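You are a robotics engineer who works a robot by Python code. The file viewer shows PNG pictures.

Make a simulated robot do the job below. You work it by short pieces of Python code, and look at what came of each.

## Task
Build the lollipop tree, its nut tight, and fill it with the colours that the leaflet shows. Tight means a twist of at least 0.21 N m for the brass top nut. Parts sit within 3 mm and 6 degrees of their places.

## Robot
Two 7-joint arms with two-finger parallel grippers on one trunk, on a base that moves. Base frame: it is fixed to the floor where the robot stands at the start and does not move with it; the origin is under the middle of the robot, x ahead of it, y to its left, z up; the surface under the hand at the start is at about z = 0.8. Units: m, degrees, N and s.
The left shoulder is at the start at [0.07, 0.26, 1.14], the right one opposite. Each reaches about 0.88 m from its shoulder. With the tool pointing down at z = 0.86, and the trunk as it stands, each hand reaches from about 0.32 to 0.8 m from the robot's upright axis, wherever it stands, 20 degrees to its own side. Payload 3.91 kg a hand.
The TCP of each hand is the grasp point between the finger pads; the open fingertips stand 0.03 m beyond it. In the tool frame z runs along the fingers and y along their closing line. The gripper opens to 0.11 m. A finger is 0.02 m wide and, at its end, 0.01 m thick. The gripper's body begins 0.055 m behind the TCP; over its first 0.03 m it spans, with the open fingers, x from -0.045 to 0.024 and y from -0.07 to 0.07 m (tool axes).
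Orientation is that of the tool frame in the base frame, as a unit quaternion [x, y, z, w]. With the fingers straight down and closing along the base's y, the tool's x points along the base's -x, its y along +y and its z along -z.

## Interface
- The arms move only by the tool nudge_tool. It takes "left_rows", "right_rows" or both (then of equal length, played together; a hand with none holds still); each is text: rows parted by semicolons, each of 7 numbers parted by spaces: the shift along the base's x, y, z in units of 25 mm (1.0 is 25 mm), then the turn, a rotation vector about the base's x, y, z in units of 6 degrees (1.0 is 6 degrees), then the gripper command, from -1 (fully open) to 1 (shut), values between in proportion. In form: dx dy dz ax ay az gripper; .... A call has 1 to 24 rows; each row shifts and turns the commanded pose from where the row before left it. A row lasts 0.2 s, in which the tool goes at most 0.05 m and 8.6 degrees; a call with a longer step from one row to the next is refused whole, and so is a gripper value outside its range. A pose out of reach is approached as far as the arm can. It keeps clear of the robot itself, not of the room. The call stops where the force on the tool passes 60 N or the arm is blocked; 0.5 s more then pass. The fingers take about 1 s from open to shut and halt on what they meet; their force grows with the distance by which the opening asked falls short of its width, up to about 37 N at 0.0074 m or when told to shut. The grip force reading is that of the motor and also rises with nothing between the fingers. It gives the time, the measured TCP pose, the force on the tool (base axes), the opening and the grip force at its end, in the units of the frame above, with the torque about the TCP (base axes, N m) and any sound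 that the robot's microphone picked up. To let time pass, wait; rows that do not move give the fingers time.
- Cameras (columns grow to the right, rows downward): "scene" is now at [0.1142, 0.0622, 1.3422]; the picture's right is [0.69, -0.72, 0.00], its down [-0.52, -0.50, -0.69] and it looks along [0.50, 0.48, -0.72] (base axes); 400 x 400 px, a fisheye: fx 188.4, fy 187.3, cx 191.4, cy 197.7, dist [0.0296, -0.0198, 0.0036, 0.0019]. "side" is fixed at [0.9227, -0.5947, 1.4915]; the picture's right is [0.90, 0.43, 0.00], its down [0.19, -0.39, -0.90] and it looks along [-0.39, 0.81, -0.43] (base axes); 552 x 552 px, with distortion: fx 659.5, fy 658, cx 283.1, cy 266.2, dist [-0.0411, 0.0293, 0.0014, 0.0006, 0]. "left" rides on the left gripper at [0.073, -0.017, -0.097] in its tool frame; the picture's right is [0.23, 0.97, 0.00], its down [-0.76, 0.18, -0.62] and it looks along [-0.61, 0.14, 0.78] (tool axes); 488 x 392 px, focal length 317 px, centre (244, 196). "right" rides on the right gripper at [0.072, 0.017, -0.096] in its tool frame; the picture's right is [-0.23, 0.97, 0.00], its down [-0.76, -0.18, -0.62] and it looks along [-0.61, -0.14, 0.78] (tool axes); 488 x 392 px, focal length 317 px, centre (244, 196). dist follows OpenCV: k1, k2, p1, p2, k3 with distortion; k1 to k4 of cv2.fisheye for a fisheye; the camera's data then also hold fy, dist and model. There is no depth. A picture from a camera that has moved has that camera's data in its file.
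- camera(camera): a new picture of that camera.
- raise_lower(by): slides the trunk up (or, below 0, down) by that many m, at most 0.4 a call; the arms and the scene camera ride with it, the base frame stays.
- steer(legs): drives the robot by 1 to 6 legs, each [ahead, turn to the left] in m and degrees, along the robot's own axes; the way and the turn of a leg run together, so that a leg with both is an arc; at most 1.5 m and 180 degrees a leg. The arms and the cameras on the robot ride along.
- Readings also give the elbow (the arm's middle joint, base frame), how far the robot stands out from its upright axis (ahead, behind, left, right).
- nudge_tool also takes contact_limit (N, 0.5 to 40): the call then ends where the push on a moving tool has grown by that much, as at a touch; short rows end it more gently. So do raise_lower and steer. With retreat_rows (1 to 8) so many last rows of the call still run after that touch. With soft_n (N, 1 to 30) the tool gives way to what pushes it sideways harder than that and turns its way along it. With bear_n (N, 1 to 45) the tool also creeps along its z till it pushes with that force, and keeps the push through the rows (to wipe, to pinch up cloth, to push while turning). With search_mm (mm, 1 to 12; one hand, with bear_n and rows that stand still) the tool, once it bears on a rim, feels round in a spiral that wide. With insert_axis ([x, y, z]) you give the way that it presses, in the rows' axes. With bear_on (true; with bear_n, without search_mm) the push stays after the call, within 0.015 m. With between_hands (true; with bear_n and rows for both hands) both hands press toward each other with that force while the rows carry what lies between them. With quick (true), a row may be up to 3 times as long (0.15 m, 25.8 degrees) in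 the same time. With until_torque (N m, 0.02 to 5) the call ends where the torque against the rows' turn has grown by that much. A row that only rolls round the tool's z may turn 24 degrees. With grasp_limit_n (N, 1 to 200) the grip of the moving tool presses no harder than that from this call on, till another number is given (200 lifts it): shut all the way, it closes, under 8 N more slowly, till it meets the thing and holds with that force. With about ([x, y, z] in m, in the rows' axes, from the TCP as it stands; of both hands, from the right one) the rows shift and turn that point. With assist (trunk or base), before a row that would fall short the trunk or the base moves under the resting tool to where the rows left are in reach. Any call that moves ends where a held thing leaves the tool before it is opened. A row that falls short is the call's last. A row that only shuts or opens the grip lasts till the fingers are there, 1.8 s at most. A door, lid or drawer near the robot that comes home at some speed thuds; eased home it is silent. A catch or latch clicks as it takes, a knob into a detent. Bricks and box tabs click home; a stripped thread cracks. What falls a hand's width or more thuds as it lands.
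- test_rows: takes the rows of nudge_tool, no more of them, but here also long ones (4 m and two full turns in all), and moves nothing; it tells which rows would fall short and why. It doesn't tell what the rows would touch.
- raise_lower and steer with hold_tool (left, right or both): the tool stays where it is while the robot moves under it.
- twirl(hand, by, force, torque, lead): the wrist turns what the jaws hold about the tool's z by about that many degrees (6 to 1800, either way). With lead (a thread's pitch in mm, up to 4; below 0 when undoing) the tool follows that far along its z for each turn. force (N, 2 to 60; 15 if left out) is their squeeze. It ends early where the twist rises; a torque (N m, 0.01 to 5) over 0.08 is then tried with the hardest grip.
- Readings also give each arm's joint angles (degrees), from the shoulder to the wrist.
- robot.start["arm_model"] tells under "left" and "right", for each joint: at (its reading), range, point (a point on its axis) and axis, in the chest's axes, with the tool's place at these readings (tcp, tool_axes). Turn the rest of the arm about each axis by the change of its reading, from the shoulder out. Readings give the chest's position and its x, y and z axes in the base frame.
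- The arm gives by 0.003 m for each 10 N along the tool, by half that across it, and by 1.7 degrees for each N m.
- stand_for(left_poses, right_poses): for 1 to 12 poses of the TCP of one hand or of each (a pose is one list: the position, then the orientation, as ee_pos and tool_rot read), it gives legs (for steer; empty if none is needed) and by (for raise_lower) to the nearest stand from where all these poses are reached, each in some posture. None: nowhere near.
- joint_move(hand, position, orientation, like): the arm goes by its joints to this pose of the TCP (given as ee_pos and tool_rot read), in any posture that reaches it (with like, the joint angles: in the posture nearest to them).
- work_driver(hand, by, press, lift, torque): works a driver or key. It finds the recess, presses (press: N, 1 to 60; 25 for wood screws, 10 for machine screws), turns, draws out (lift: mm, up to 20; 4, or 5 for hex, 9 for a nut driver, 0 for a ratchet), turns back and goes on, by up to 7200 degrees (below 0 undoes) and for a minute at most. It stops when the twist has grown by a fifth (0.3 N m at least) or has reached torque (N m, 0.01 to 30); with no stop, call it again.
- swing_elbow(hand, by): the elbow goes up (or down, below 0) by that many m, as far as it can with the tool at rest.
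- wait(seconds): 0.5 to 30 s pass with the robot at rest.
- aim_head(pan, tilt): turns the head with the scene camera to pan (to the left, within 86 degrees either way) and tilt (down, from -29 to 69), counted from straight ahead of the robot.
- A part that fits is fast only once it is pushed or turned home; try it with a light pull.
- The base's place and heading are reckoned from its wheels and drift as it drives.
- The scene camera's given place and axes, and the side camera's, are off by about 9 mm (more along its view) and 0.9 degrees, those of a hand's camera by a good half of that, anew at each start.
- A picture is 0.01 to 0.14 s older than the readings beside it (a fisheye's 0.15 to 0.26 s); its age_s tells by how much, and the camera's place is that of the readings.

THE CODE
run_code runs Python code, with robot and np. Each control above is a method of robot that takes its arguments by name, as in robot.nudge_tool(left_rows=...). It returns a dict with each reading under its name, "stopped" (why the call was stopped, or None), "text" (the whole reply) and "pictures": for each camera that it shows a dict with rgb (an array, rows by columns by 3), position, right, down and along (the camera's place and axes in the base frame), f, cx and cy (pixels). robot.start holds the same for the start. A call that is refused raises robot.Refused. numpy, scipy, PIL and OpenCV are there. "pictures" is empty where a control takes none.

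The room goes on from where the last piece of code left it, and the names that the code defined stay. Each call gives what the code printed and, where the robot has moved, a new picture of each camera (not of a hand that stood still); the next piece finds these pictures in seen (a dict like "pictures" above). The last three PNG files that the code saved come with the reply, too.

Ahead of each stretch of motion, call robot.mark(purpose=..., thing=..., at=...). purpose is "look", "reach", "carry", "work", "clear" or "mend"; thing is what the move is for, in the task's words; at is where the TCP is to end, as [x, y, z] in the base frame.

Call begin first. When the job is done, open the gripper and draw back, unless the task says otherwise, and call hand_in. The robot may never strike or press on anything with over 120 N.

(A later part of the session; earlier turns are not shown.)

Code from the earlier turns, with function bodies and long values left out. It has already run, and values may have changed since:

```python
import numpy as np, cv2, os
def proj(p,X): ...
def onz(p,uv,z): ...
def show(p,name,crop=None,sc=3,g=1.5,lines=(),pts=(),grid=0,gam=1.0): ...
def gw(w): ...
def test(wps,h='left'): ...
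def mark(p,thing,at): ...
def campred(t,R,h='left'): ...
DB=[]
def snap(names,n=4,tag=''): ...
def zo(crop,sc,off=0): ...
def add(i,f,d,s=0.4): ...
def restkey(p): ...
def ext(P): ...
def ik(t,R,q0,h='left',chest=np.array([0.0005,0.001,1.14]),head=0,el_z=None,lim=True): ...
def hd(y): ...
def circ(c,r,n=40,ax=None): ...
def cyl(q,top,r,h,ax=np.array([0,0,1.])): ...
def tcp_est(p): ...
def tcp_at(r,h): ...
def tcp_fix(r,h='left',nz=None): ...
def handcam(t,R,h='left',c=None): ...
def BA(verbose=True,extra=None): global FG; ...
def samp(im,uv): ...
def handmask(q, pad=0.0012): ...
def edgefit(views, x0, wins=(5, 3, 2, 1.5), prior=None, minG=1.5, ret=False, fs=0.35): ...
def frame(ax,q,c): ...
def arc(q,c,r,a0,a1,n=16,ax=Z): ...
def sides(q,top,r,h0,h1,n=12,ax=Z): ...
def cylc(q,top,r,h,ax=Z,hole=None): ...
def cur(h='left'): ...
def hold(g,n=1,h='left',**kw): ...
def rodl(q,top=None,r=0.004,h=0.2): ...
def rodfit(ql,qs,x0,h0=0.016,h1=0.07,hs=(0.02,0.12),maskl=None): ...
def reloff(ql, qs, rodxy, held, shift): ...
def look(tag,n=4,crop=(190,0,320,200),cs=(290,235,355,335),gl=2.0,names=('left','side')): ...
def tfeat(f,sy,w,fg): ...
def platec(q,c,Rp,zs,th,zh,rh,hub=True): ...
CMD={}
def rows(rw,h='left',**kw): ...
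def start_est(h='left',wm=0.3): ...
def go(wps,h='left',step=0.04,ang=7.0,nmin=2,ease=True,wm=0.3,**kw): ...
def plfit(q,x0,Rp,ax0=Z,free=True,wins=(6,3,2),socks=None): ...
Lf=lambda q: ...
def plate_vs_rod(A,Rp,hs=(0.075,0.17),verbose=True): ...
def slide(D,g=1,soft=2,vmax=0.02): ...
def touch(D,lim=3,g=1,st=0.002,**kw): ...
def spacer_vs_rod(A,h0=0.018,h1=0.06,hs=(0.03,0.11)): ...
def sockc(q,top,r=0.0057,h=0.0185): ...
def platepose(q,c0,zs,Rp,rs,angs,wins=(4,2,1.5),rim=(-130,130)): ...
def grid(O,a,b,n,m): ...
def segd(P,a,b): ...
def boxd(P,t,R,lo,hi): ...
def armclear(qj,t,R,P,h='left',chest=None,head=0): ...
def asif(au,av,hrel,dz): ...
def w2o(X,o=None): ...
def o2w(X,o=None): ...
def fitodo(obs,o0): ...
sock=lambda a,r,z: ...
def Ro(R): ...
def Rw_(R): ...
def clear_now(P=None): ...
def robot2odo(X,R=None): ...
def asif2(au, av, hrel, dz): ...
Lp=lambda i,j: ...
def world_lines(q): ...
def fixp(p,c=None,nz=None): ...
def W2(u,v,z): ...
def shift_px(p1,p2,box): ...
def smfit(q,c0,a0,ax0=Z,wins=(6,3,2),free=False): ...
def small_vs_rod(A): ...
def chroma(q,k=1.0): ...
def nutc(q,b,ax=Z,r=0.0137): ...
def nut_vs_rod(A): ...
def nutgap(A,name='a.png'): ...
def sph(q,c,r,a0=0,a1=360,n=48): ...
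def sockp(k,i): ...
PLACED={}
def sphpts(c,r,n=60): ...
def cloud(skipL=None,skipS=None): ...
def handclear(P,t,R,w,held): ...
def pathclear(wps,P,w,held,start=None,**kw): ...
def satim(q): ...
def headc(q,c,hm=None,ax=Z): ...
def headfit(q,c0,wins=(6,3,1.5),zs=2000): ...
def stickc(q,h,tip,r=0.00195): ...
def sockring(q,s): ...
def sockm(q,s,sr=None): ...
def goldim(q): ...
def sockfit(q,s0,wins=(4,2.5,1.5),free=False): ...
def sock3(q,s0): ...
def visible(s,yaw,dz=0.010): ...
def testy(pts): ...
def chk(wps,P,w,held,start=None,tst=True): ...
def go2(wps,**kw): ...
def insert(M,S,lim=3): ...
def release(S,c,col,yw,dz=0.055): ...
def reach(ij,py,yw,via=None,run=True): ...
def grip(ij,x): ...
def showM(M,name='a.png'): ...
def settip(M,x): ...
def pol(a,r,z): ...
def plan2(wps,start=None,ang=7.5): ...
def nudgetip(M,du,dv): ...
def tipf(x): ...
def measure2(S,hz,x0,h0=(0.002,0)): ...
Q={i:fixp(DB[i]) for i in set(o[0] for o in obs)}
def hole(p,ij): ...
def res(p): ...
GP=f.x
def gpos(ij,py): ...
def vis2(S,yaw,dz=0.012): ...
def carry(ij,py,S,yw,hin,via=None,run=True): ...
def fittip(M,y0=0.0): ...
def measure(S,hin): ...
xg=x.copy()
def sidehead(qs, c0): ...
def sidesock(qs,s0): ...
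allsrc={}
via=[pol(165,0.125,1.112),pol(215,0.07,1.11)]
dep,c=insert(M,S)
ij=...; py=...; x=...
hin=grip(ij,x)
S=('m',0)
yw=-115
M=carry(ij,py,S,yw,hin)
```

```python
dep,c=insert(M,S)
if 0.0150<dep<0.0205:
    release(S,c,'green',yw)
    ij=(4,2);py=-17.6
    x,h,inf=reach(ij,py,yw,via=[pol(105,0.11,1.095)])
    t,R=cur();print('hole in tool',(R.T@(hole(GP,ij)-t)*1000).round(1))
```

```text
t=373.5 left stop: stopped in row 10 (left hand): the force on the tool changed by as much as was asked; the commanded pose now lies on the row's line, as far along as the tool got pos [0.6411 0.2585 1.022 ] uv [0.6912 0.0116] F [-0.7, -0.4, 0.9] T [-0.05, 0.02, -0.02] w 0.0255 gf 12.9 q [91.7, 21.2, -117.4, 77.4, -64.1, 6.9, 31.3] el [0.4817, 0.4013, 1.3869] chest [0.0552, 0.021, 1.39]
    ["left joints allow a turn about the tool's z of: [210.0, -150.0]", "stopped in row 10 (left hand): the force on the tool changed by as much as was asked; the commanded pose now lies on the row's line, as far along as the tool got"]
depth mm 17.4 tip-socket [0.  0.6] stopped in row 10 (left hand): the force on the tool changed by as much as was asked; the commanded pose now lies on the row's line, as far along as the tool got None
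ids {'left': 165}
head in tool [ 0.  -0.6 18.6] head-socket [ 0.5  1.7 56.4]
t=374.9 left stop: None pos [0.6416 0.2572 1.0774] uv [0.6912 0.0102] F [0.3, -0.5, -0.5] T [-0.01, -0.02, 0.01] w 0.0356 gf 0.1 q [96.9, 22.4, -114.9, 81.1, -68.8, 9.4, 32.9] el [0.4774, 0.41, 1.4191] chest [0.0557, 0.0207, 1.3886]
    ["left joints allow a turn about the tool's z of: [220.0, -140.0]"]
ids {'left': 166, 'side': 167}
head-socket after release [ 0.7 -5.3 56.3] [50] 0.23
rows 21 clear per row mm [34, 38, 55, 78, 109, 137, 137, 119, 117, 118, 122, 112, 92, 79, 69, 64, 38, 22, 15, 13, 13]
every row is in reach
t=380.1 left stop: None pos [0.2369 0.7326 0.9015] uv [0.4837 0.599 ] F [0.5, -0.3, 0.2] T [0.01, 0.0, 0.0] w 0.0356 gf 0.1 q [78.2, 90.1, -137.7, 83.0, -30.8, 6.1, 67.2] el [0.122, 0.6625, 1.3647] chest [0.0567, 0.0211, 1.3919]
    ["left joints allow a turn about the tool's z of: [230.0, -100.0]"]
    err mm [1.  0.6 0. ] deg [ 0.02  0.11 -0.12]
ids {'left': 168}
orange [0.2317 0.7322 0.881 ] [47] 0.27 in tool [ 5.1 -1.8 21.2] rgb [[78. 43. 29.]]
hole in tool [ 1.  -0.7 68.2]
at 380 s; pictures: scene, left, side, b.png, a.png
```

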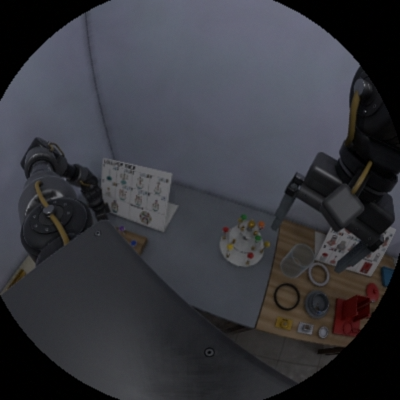

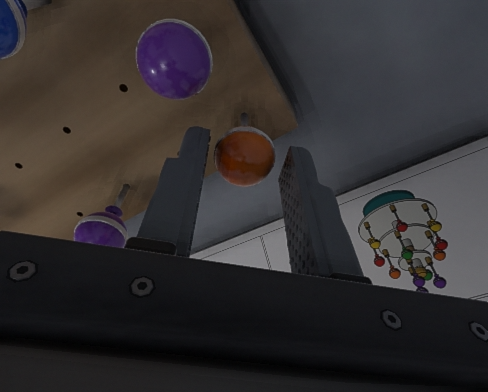

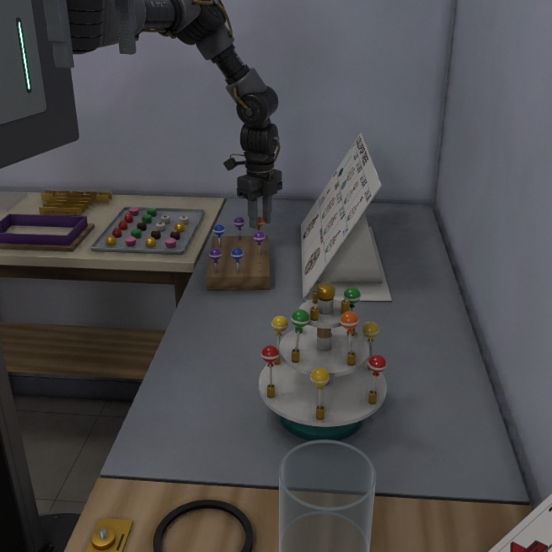

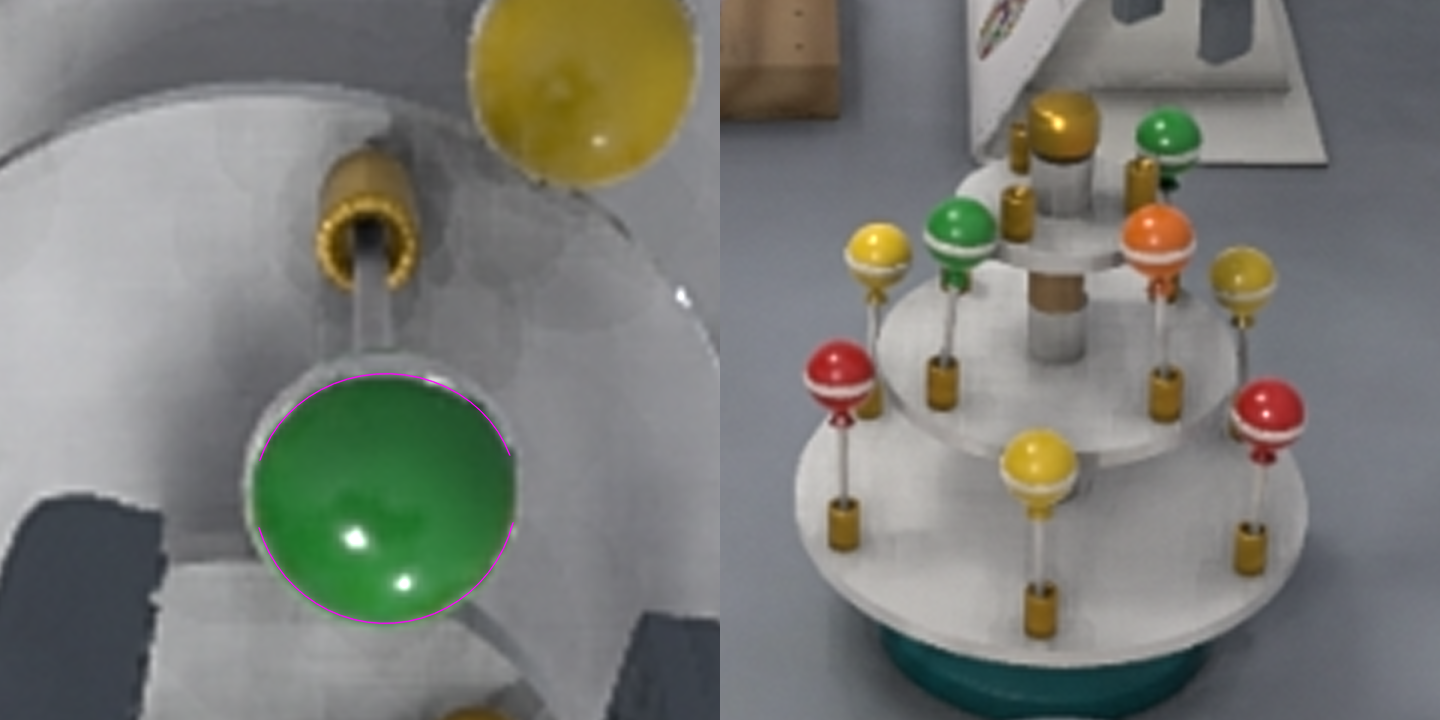

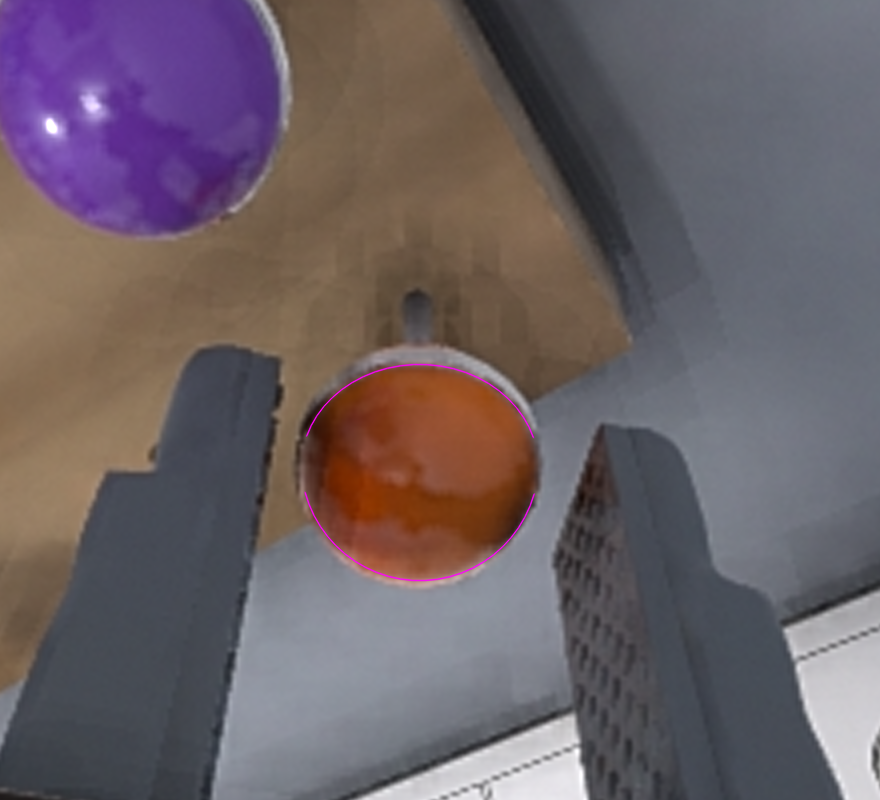

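```python
def holepix(pid,u,v):
    q=fixp(DB[pid]);t,R=tcp_fix(q['r'],'left');return (R.T@(np.ravel(onz(q,[u,v],GP[5]))-t)*1000).round(1)
for a_ in[(135,240.8,117.3),(155,244,119),(162,244,123.5),(149,244,121.5),(168,244.3,116.3)]: print(a_,holepix(*a_))
hp=holepix(168,244.3,116.3)/1000;t,R=cur()
if abs(hp[1])>0.0012 or abs(hp[0])>0.002:
    d=R@np.r_[hp[0],hp[1],0];rows([np.r_[d/0.025,0,0,0,gw(0.032)]])
hin=grip(ij,x)
S=('m',1);yw=-25
M=carry(ij,py,S,yw,hin)
```

```text
(135, 240.8, 117.3) [ 1.6 -3.2 67.2]
(155, 244, 119) [ 0.5 -1.1 68.4]
(162, 244, 123.5) [-1.  -0.8 65.8]
(149, 244, 121.5) [-0.7 -0.9 67.7]
(168, 244.3, 116.3) [ 2.2 -1.3 68.2]
t=380.9 left stop: None pos [0.2355 0.7309 0.9013] uv [0.4818 0.598 ] F [0.2, -0.3, -0.3] T [0.02, 0.02, -0.02] w 0.0316 gf 0.1 q [78.0, 90.4, -137.7, 83.2, -30.5, 5.9, 67.1] el [0.1246, 0.661, 1.3645] chest [0.0566, 0.0211, 1.3919]
    ["left joints allow a turn about the tool's z of: [230.0, -100.0]"]
t=381.7 left stop: None pos [0.2348 0.731  0.903 ] uv [0.4812 0.5983] F [1.0, 1.3, 1.5] T [0.05, -0.03, -0.01] w 0.0254 gf 14.1 q [78.1, 90.5, -137.6, 83.4, -30.7, 5.8, 67.0] el [0.1274, 0.6633, 1.3639] chest [0.0567, 0.021, 1.392]
    ["left joints allow a turn about the tool's z of: [230.0, -100.0]"]
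ids {'left': 169}
gripped, head in tool [ 3.  -0.3 21.8] [37] 0.18
hole in tool [-0.3  1.1 68.9]
rows 22 clear per row mm [12, 13, 18, 32, 34, 46, 64, 66, 80, 103, 115, 140, 155, 162, 128, 100, 83, 61, 31, 17, 17, 17]
every row is in reach
t=386.6 left stop: None pos [0.5617 0.2247 1.0556] uv [0.6049 0.0085] F [0.0, 0.2, 0.0] T [0.02, 0.05, -0.01] w 0.0254 gf 13.2 q [95.3, 24.7, -114.2, 101.3, -67.5, 0.3, 139.2] el [0.4712, 0.425, 1.41] chest [0.0549, 0.0201, 1.3909]
    ["left joints allow a turn about the tool's z of: [320.0, -30.0]"]
    err mm [ 1.8 -2.1  1.5] deg [ 0.09 -0.14 -0.07]
ids {'left': 170}
head in tool [ 2.6 -0.2 21.8] [38] 0.18 width 0.0254
socket-model [ 0.6 -0.7  0. ] [37, 19] 0.32
   tip [ 0.9 -0.4] 35 0.08
   tip [ 0.9 -0.4] 35 0.1
   tip [ 0.9 -0.4] 34 0.08
   tip [ 0.9 -0.4] 34 0.08
   tip [ 0.5 -0.2] 36 0.15
   tip [ 0.9 -0.4] 34 0.09
tip in tool [ 0.9 -0.4] off [  1.6   2.7 -13.1]
at 387 s; pictures: scene, left, side, a.png
```

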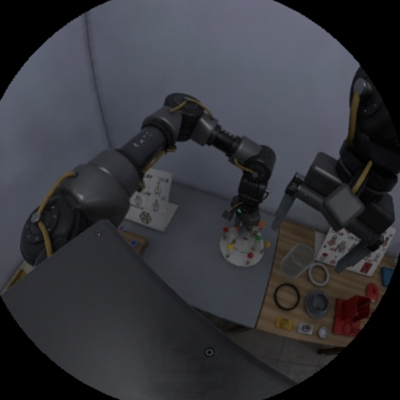

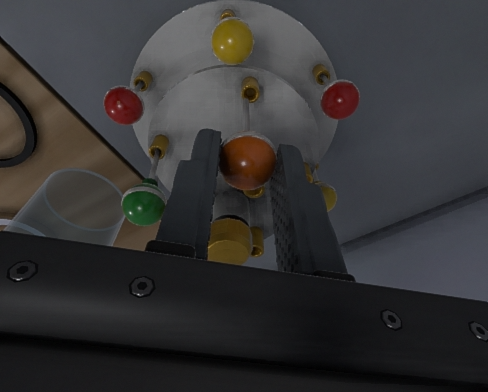

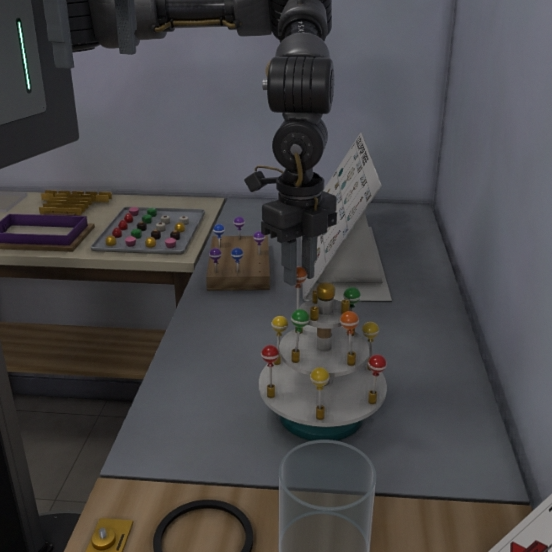

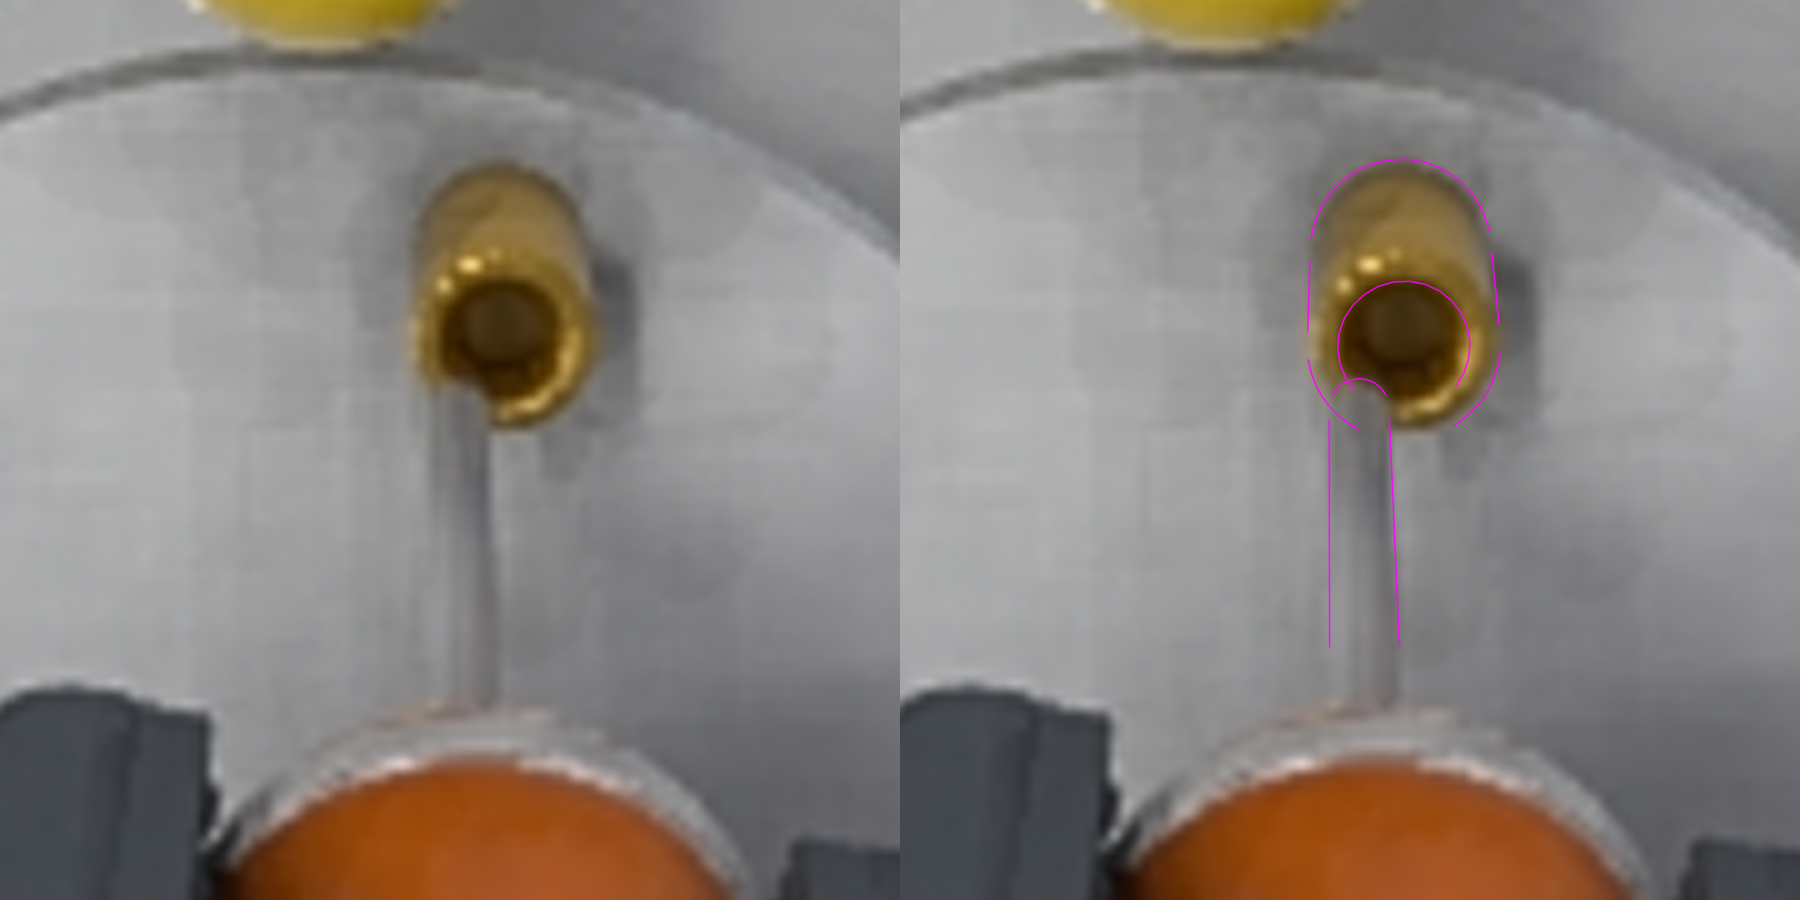

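```python
def insert(M,S,lim=3):
    off=M['s']-M['tip'];e=(cur()[0]-CMD['left'][0])[:2];print('err',(e*1000).round(1));n=int(np.ceil((-off[2]-0.005+0.0215)/0.003))
    rw=np.zeros((n+1,7));rw[:,6]=1;rw[0,:3]=np.r_[off[:2]+0.35*e,-0.005]/0.025;rw[1:,2]=-0.003/0.025
    r=rows(rw,contact_limit=lim);t,R=cur()
    tip=t+R@(M['R'].T@(M['tip']-M['t']));dep=M['s'][2]-tip[2]
    print('depth mm',round(dep*1000,1),'tip-socket',((tip-M['s'])[:2]*1000).round(1),r.get('sound'))
    s=snap(['left'],4,'in %s%d'%S);q=fixp(s['left'])
    c,inf=headfit(q,t+R@M['h'],wins=(4,3,1.5),zs=20000);print('head in tool',(R.T@(c-t)*1000).round(1),'head-socket',((c-M['s'])*1000).round(1))
    u=proj(q,M['s']).reshape(-1);show(q,'c.png',(u[0]-60,u[1]-35,u[0]+60,u[1]+100),5,1.6)
    return dep,c
dep,c=insert(M,S)
if 0.0150<dep<0.0205:
    release(S,c,'orange',yw)
    ij=(0,0);py=-17.6
    x,h,inf=reach(ij,py,yw,via=[pol(145,0.125,1.09)])
    t,R=cur();print('hole in tool',(R.T@(hole(GP,ij)-t)*1000).round(1))
```

```text
err [ 1.7 -1.7]
t=389.3 left stop: stopped in row 11 (left hand): the force on the tool changed by as much as was asked; the commanded pose now lies on the row's line, as far along as the tool got pos [0.5633 0.2281 1.0262] uv [0.6076 0.0111] F [-0.1, -0.1, 0.5] T [0.01, 0.03, -0.01] w 0.0254 gf 13.2 q [91.8, 24.4, -114.9, 98.5, -65.8, -2.0, 136.9] el [0.4722, 0.4224, 1.3867] chest [0.0548, 0.0206, 1.3908]
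    ["left joints allow a turn about the tool's z of: [320.0, -40.0]", "stopped in row 11 (left hand): the force on the tool changed by as much as was asked; the commanded pose now lies on the row's line, as far along as the tool got"]
depth mm 16.4 tip-socket [0.  0.1] None
ids {'left': 171}
head in tool [ 2.7 -0.6 21.8] head-socket [-1.9  0.8 57.4]
t=391.0 left stop: None pos [0.5639 0.2294 1.0808] uv [0.6087 0.0121] F [0.3, 0.5, 0.1] T [0.04, 0.02, -0.01] w 0.0355 gf 0.1 q [97.4, 25.9, -111.7, 102.4, -70.5, 2.3, 139.3] el [0.4712, 0.4321, 1.4263] chest [0.0547, 0.0205, 1.3909]
    ["left joints allow a turn about the tool's z of: [320.0, -30.0]"]
ids {'left': 172, 'side': 173}
head-socket after release [-4.8  3.8 57.4] [50] 0.26
rows 16 clear per row mm [37, 40, 57, 81, 114, 153, 171, 131, 98, 74, 55, 36, 23, 14, 11, 11]
every row is in reach
t=394.6 left stop: None pos [0.2326 0.5243 0.901 ] uv [0.405  0.4061] F [-0.1, -0.9, -0.1] T [0.0, 0.05, -0.01] w 0.0355 gf 0.0 q [63.5, 85.8, -126.2, 120.1, -31.5, -28.1, 89.9] el [0.1462, 0.6602, 1.3495] chest [0.0571, 0.0209, 1.3898]
    ["left joints allow a turn about the tool's z of: [260.0, -80.0]"]
    err mm [ 0.2  0.9 -0.5] deg [-0.1   0.13 -0.23]
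ids {'left': 174}
purple [0.2308 0.5223 0.881 ] [46] 0.2 in tool [ 1.3 -1.6 20. ] rgb [[38. 25. 57.]]
hole in tool [-0.   0.2 67. ]
at 395 s; pictures: scene, left, side, c.png, b.png, a.png
```

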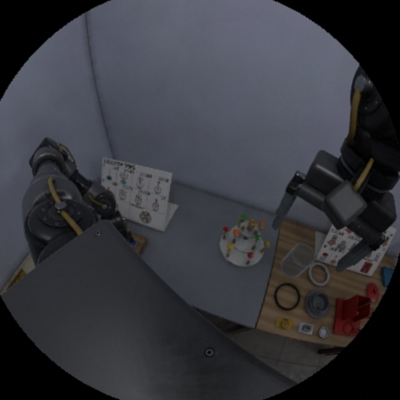

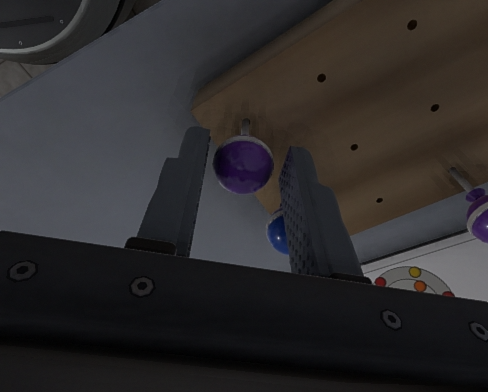

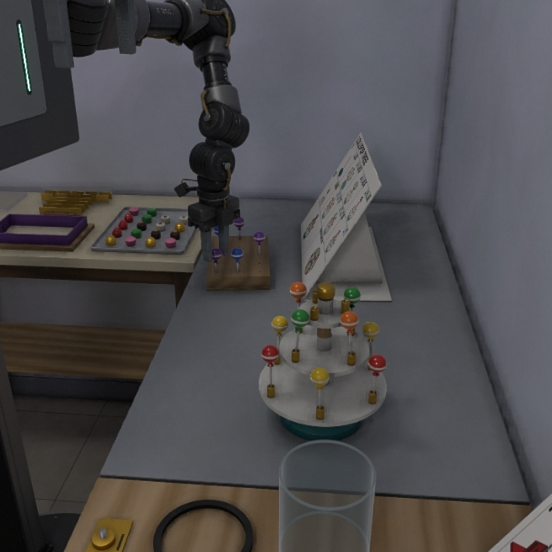

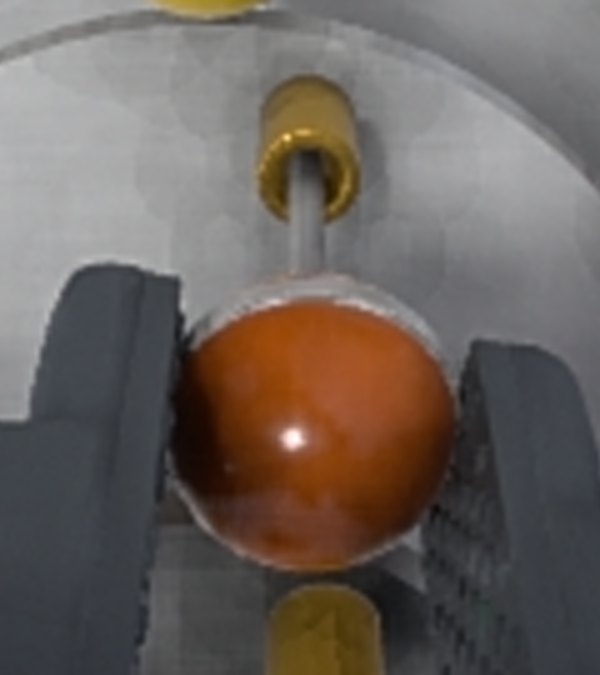

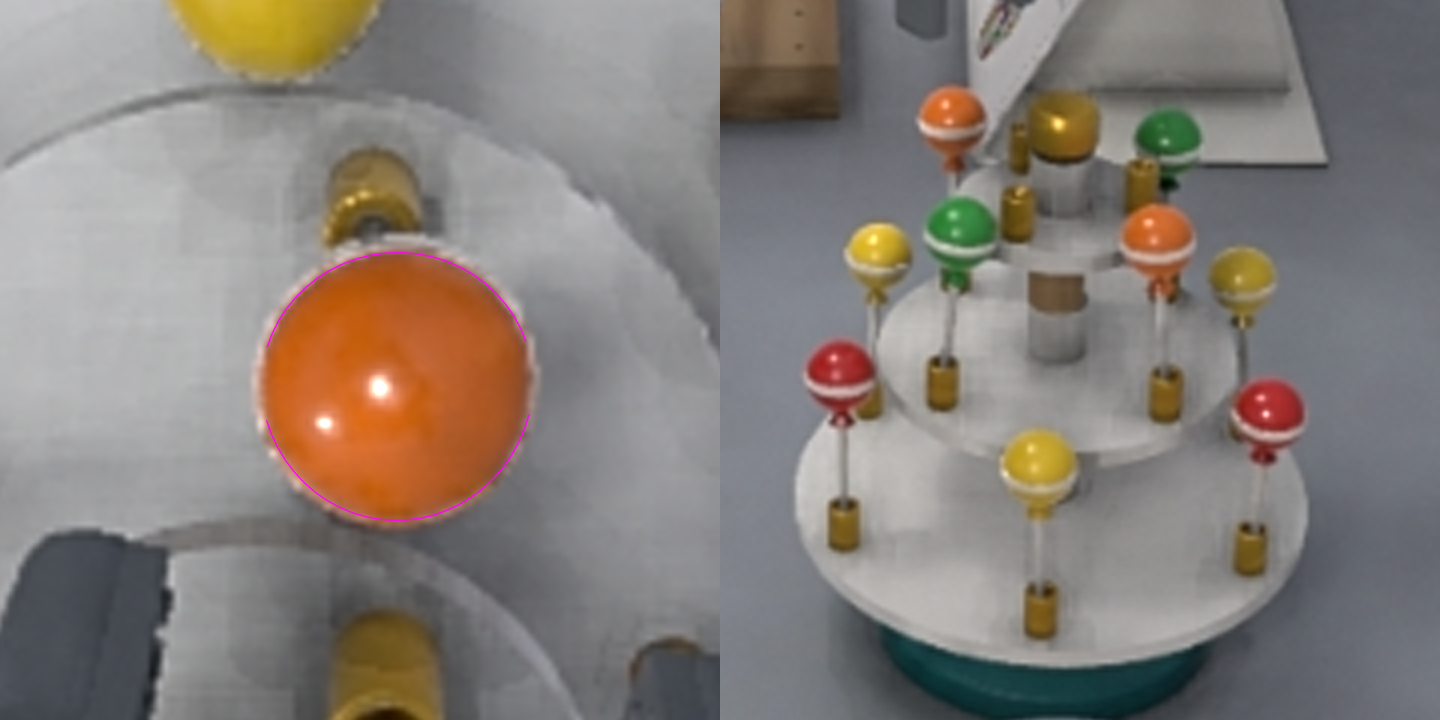

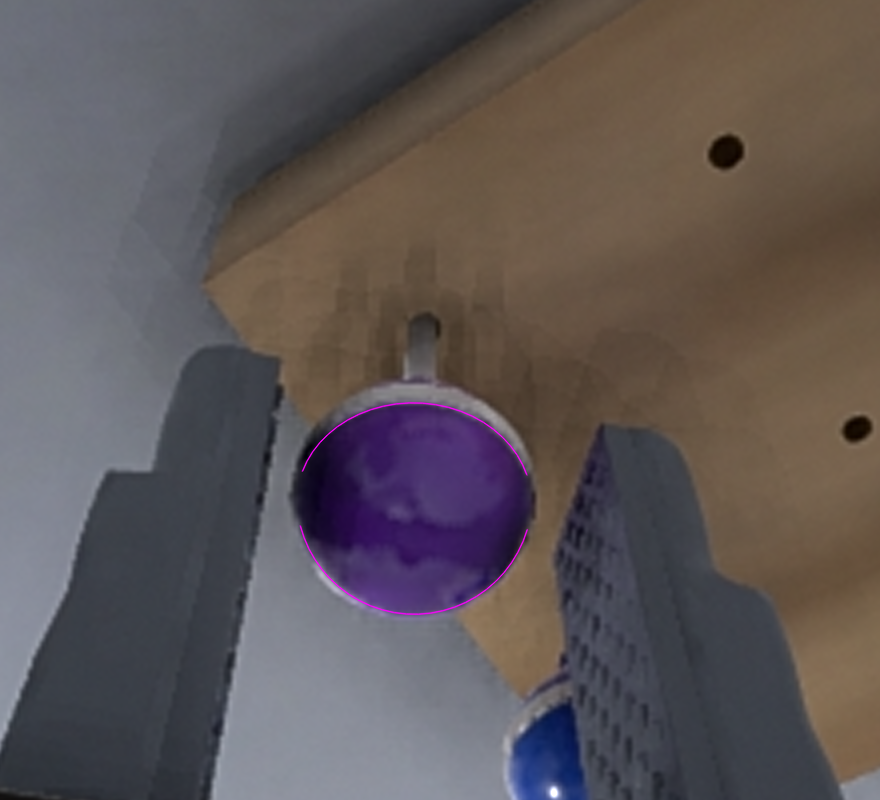

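```python
hin=grip(ij,x)
S=('t',0);yw=-25
via=[pol(130,0.16,1.15),pol(62,0.048,1.165)]
M=carry(ij,py,S,yw,hin,via)
```

```text
t=395.6 left stop: None pos [0.2329 0.5228 0.9006] uv [0.4048 0.4046] F [-0.6, -0.3, 0.6] T [-0.01, -0.03, 0.01] w 0.0256 gf 13.3 q [63.4, 85.8, -126.3, 120.1, -31.4, -28.1, 89.8] el [0.1462, 0.6602, 1.3495] chest [0.0568, 0.0211, 1.3898]
    ["left joints allow a turn about the tool's z of: [260.0, -80.0]"]
ids {'left': 175}
gripped, head in tool [ 0.3  0.1 20.4] [33] 0.29
hole in tool [ 0.4  0.7 67.4]
rows 22 clear per row mm [12, 12, 16, 27, 33, 40, 52, 78, 111, 147, 184, 177, 144, 112, 86, 71, 57, 46, 28, 15, 13, 13]
every row is in reach
t=400.5 left stop: None pos [0.6442 0.2113 1.1186] uv [ 0.6771 -0.0336] F [0.3, 0.5, 0.0] T [0.0, 0.0, -0.03] w 0.0256 gf 12.6 q [102.4, 16.5, -116.6, 81.3, -69.0, 15.1, 128.8] el [0.4806, 0.3732, 1.455] chest [0.0562, 0.0203, 1.3891]
    ["left joints allow a turn about the tool's z of: [310.0, -50.0]"]
    err mm [ 0.6 -0.5  0.7] deg [ 0.11 -0.02  0.4 ]
ids {'left': 176}
head in tool [ 0.1 -0.2 20.4] [38] 0.1 width 0.0256
socket-model [-0.4 -0.5  0. ] [37, 20] 0.29
   tip [0.3 0.4] 40 0.13
   tip [0.3 0.4] 38 0.1
   tip [0.4 0.4] 37 0.09
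   tip [0.3 0.4] 37 0.1
   tip [0.4 0.4] 37 0.1
   tip [0.4 0.4] 37 0.1
tip in tool [0.3 0.4] off [ -0.5   1.6 -12. ]
at 401 s; pictures: scene, left, side, a.png
```

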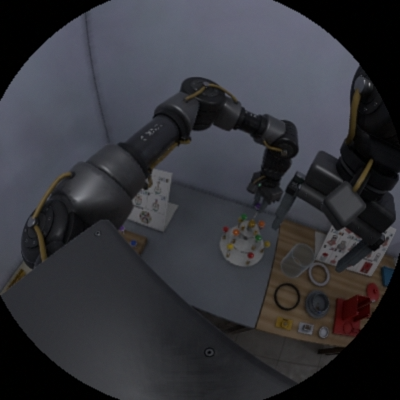

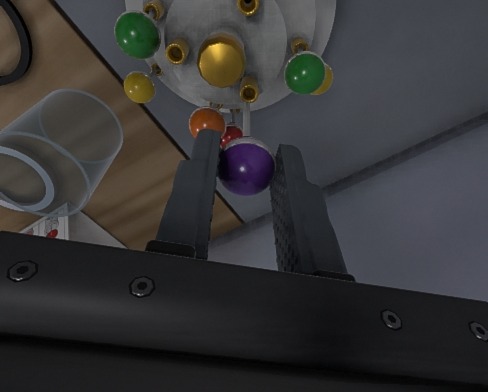

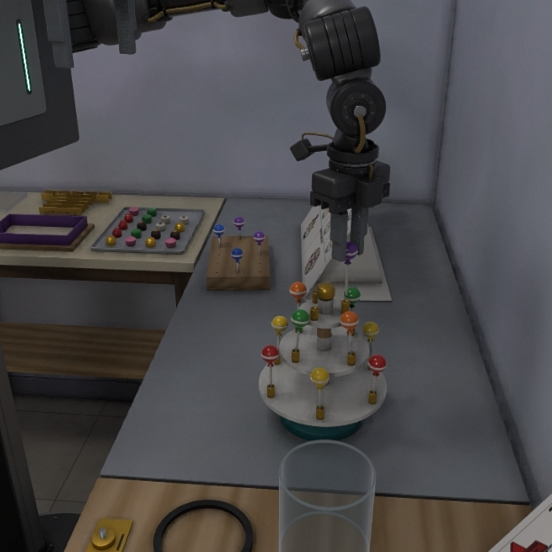

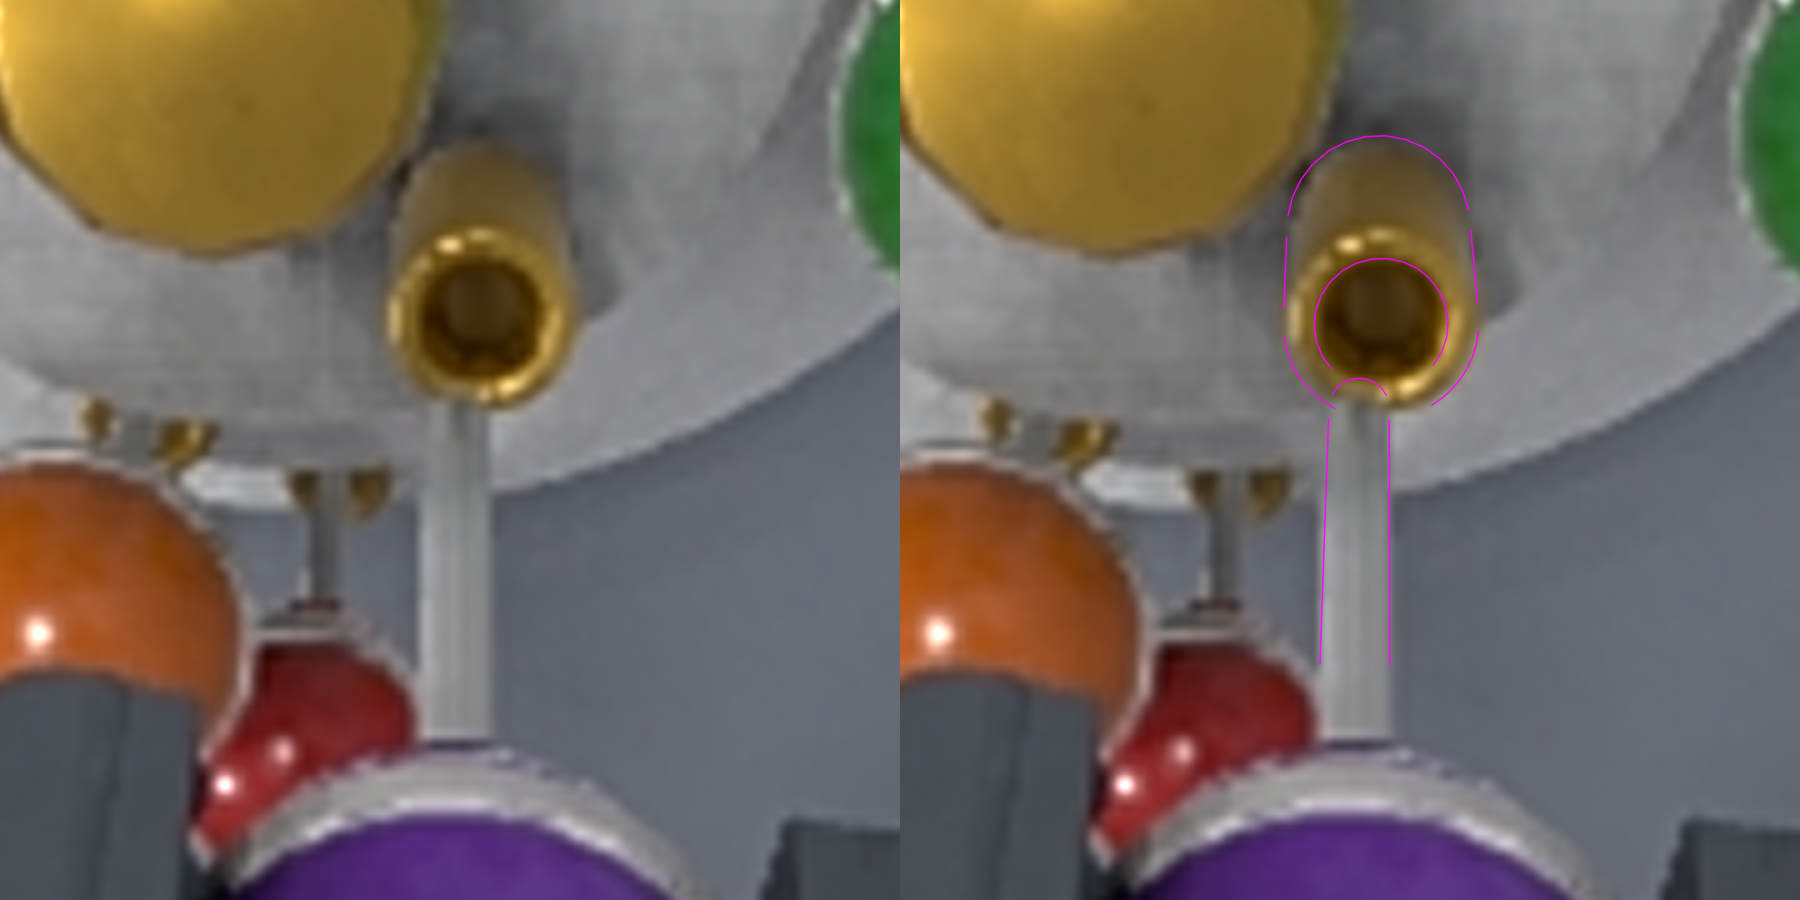

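```python
nudgetip(M,-0.2,1.5)
dep,c=insert(M,S)
if 0.0150<dep<0.0205:
    release(S,c,'purple',yw)
    ij=(2,2);py=-107.6
    x,h,inf=reach(ij,py,yw,via=[pol(100,0.075,1.145)])
    t,R=cur();print('hole in tool',(R.T@(hole(GP,ij)-t)*1000).round(1))
```

```text
tip in tool [-0.7  0.5] off [ -1.4   2.  -12. ]
err [ 0.4 -0.9]
t=403.2 left stop: stopped in row 11 (left hand): the force on the tool changed by as much as was asked; the commanded pose now lies on the row's line, as far along as the tool got pos [0.6426 0.2133 1.0886] uv [ 0.6764 -0.0312] F [-1.1, 0.1, 0.9] T [0.03, 0.04, 0.0] w 0.0256 gf 13.0 q [99.2, 16.6, -117.0, 80.4, -67.5, 12.6, 128.3] el [0.4861, 0.3722, 1.4336] chest [0.0564, 0.0206, 1.3891]
    ["left joints allow a turn about the tool's z of: [310.0, -50.0]", "stopped in row 11 (left hand): the force on the tool changed by as much as was asked; the commanded pose now lies on the row's line, as far along as the tool got"]
depth mm 17.8 tip-socket [-0.2  0.6] None
ids {'left': 177}
head in tool [-0.1 -0.2 20.4] head-socket [-0.9  0.  56. ]
t=405.1 left stop: None pos [0.6423 0.2121 1.1438] uv [ 0.6756 -0.0322] F [0.6, -0.4, 0.0] T [-0.02, -0.03, 0.0] w 0.0356 gf 0.0 q [104.3, 17.4, -114.2, 82.6, -72.2, 15.9, 128.8] el [0.4784, 0.3763, 1.4683] chest [0.0564, 0.0206, 1.3891]
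    ["left joints allow a turn about the tool's z of: [310.0, -40.0]"]
ids {'left': 178, 'side': 179}
head-socket after release [-2.6  1.4 56. ] [47] 0.11
rows 20 clear per row mm [34, 34, 49, 77, 110, 128, 155, 144, 131, 127, 128, 111, 97, 92, 87, 76, 65, 62, 60, 58]
every row is in reach
t=409.6 left stop: None pos [0.2783 0.65   0.9016] uv [0.4928 0.5071] F [0.3, -0.2, -0.4] T [0.01, 0.01, -0.01] w 0.0356 gf 0.1 q [82.2, 88.0, -136.7, 97.7, -35.6, -6.6, -12.6] el [0.1405, 0.6614, 1.3598] chest [0.0563, 0.0203, 1.3867]
    ["left joints allow a turn about the tool's z of: [160.0, -180.0]"]
    err mm [0.8 0.5 0.1] deg [ 0.04 -0.25 -0.06]
ids {'left': 180}
purple [0.2763 0.6509 0.881 ] [48] 0.29 in tool [ 0.7 -1.2 21.1] rgb [[38. 24. 55.]]
hole in tool [-0.3  0.2 68.1]
at 410 s; pictures: scene, left, side, c.png, b.png, a.png
```

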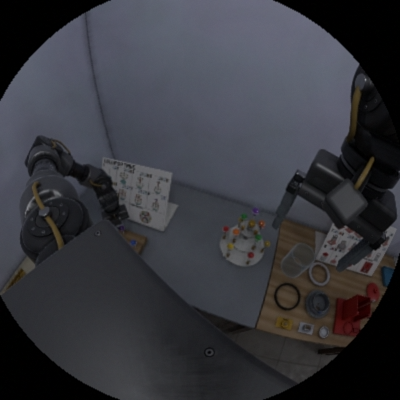

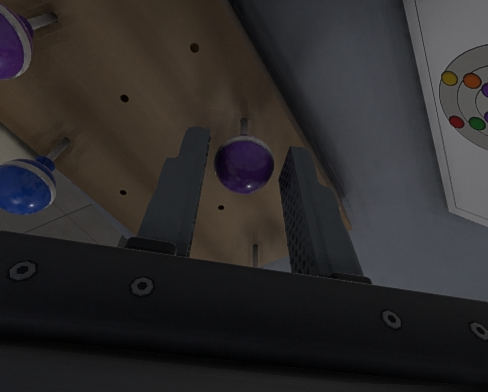

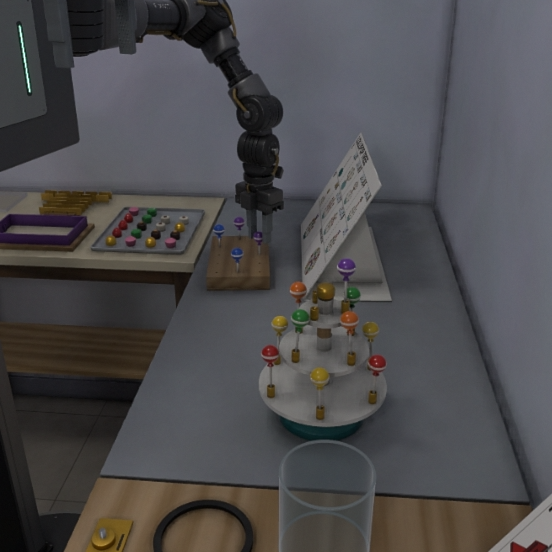

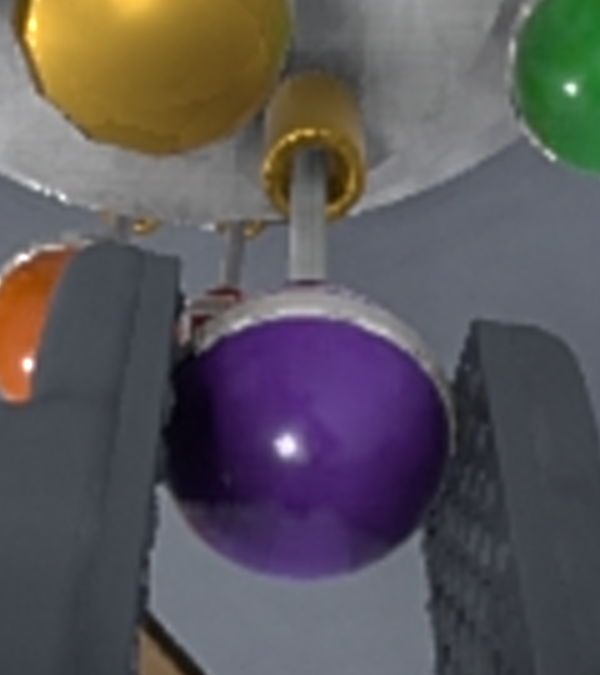

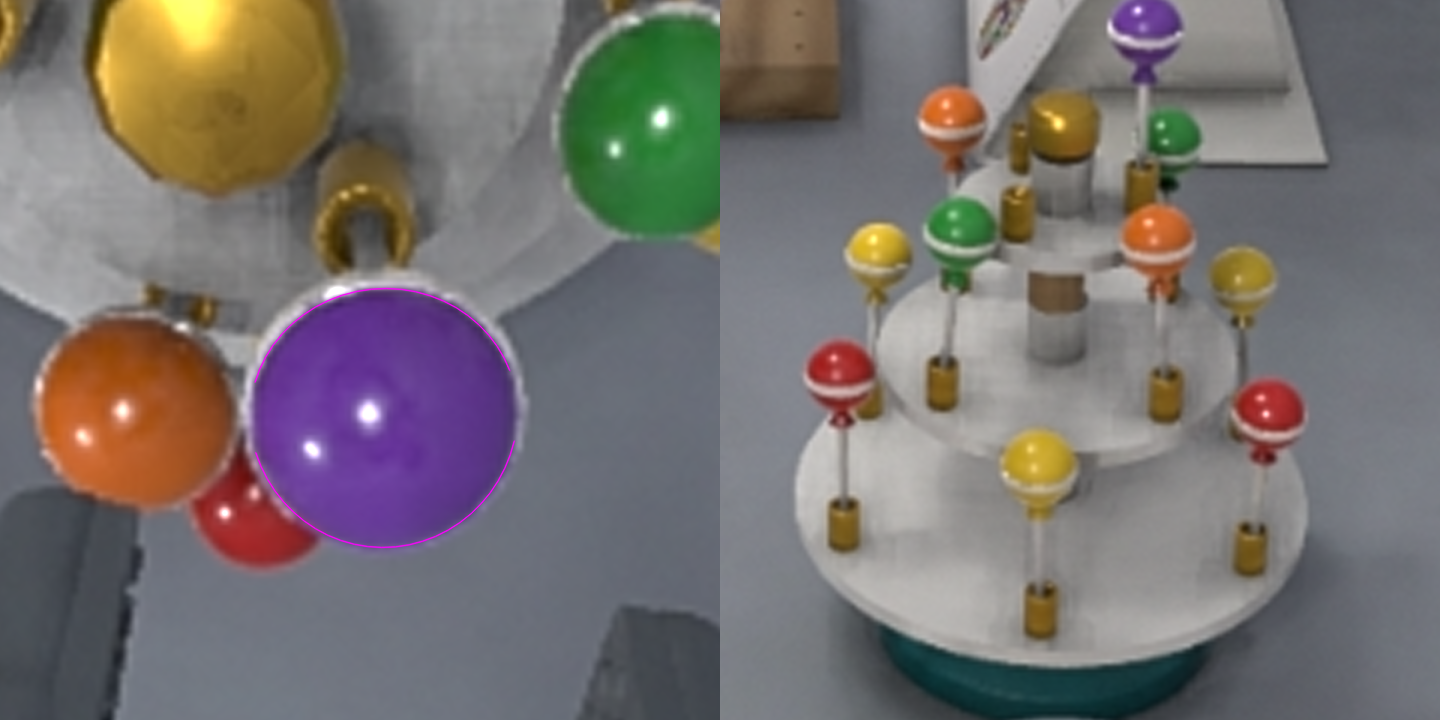

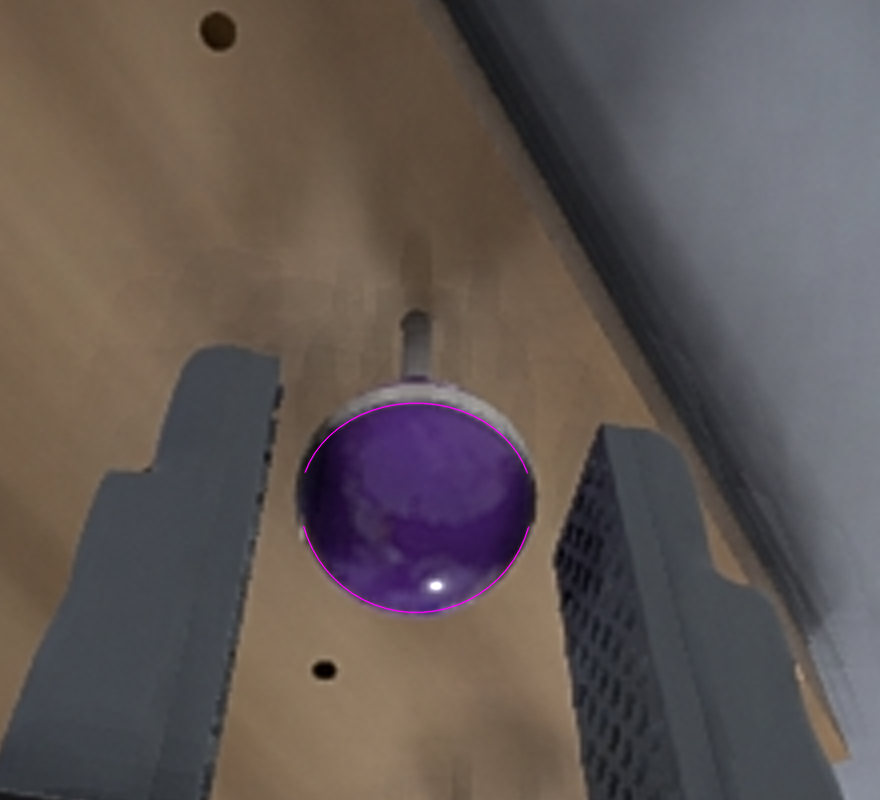

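```python
hin=grip(ij,x)
S=('t',2);yw=-103
via=[pol(145,0.17,1.15),pol(205,0.05,1.165)]
M=carry(ij,py,S,yw,hin,via)
```

```text
t=410.8 left stop: None pos [0.2773 0.6495 0.9025] uv [0.4916 0.507 ] F [0.0, -0.2, 0.0] T [-0.01, -0.01, 0.0] w 0.0255 gf 13.6 q [82.3, 88.2, -136.6, 97.7, -35.8, -6.5, -12.7] el [0.139, 0.6621, 1.3582] chest [0.056, 0.0201, 1.3865]
    ["left joints allow a turn about the tool's z of: [160.0, -180.0]"]
ids {'left': 181}
gripped, head in tool [ 1.3 -0.2 21.9] [39] 0.45
hole in tool [ 0.3  0.8 68.9]
rows 24 clear per row mm [62, 64, 66, 70, 85, 91, 82, 82, 89, 108, 134, 164, 187, 174, 139, 107, 76, 55, 54, 46, 28, 17, 15, 15]
every row is in reach
t=416.1 left stop: None pos [0.6107 0.173  1.1185] uv [ 0.6321 -0.0573] F [0.4, 0.5, -0.6] T [0.0, -0.01, 0.02] w 0.0252 gf 13.2 q [103.5, 14.7, -115.1, 89.5, -68.5, 13.4, 60.1] el [0.4814, 0.3608, 1.4621] chest [0.0566, 0.0198, 1.3867]
    ["left joints allow a turn about the tool's z of: [240.0, -110.0]"]
    err mm [ 2.3 -0.7 -0.9] deg [0.02 0.16 0.02]
ids {'left': 182}
head in tool [ 1.3 -0.2 21.9] [28] 0.22 width 0.0252
socket-model [-0.3  0.3  0. ] [33, 20] 0.22
   tip [ 0.4 -1. ] 40 0.15
   tip [ 0.4 -1. ] 40 0.15
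   tip [ 0.4 -1. ] 40 0.17
   tip [ 0.4 -1. ] 38 0.11
   tip [ 0.4 -1. ] 38 0.12
   tip [ 0.4 -1.1] 39 0.16
tip in tool [ 0.4 -1. ] off [  0.1   1.5 -11.6]
at 416 s; pictures: scene, left, side, a.png
```

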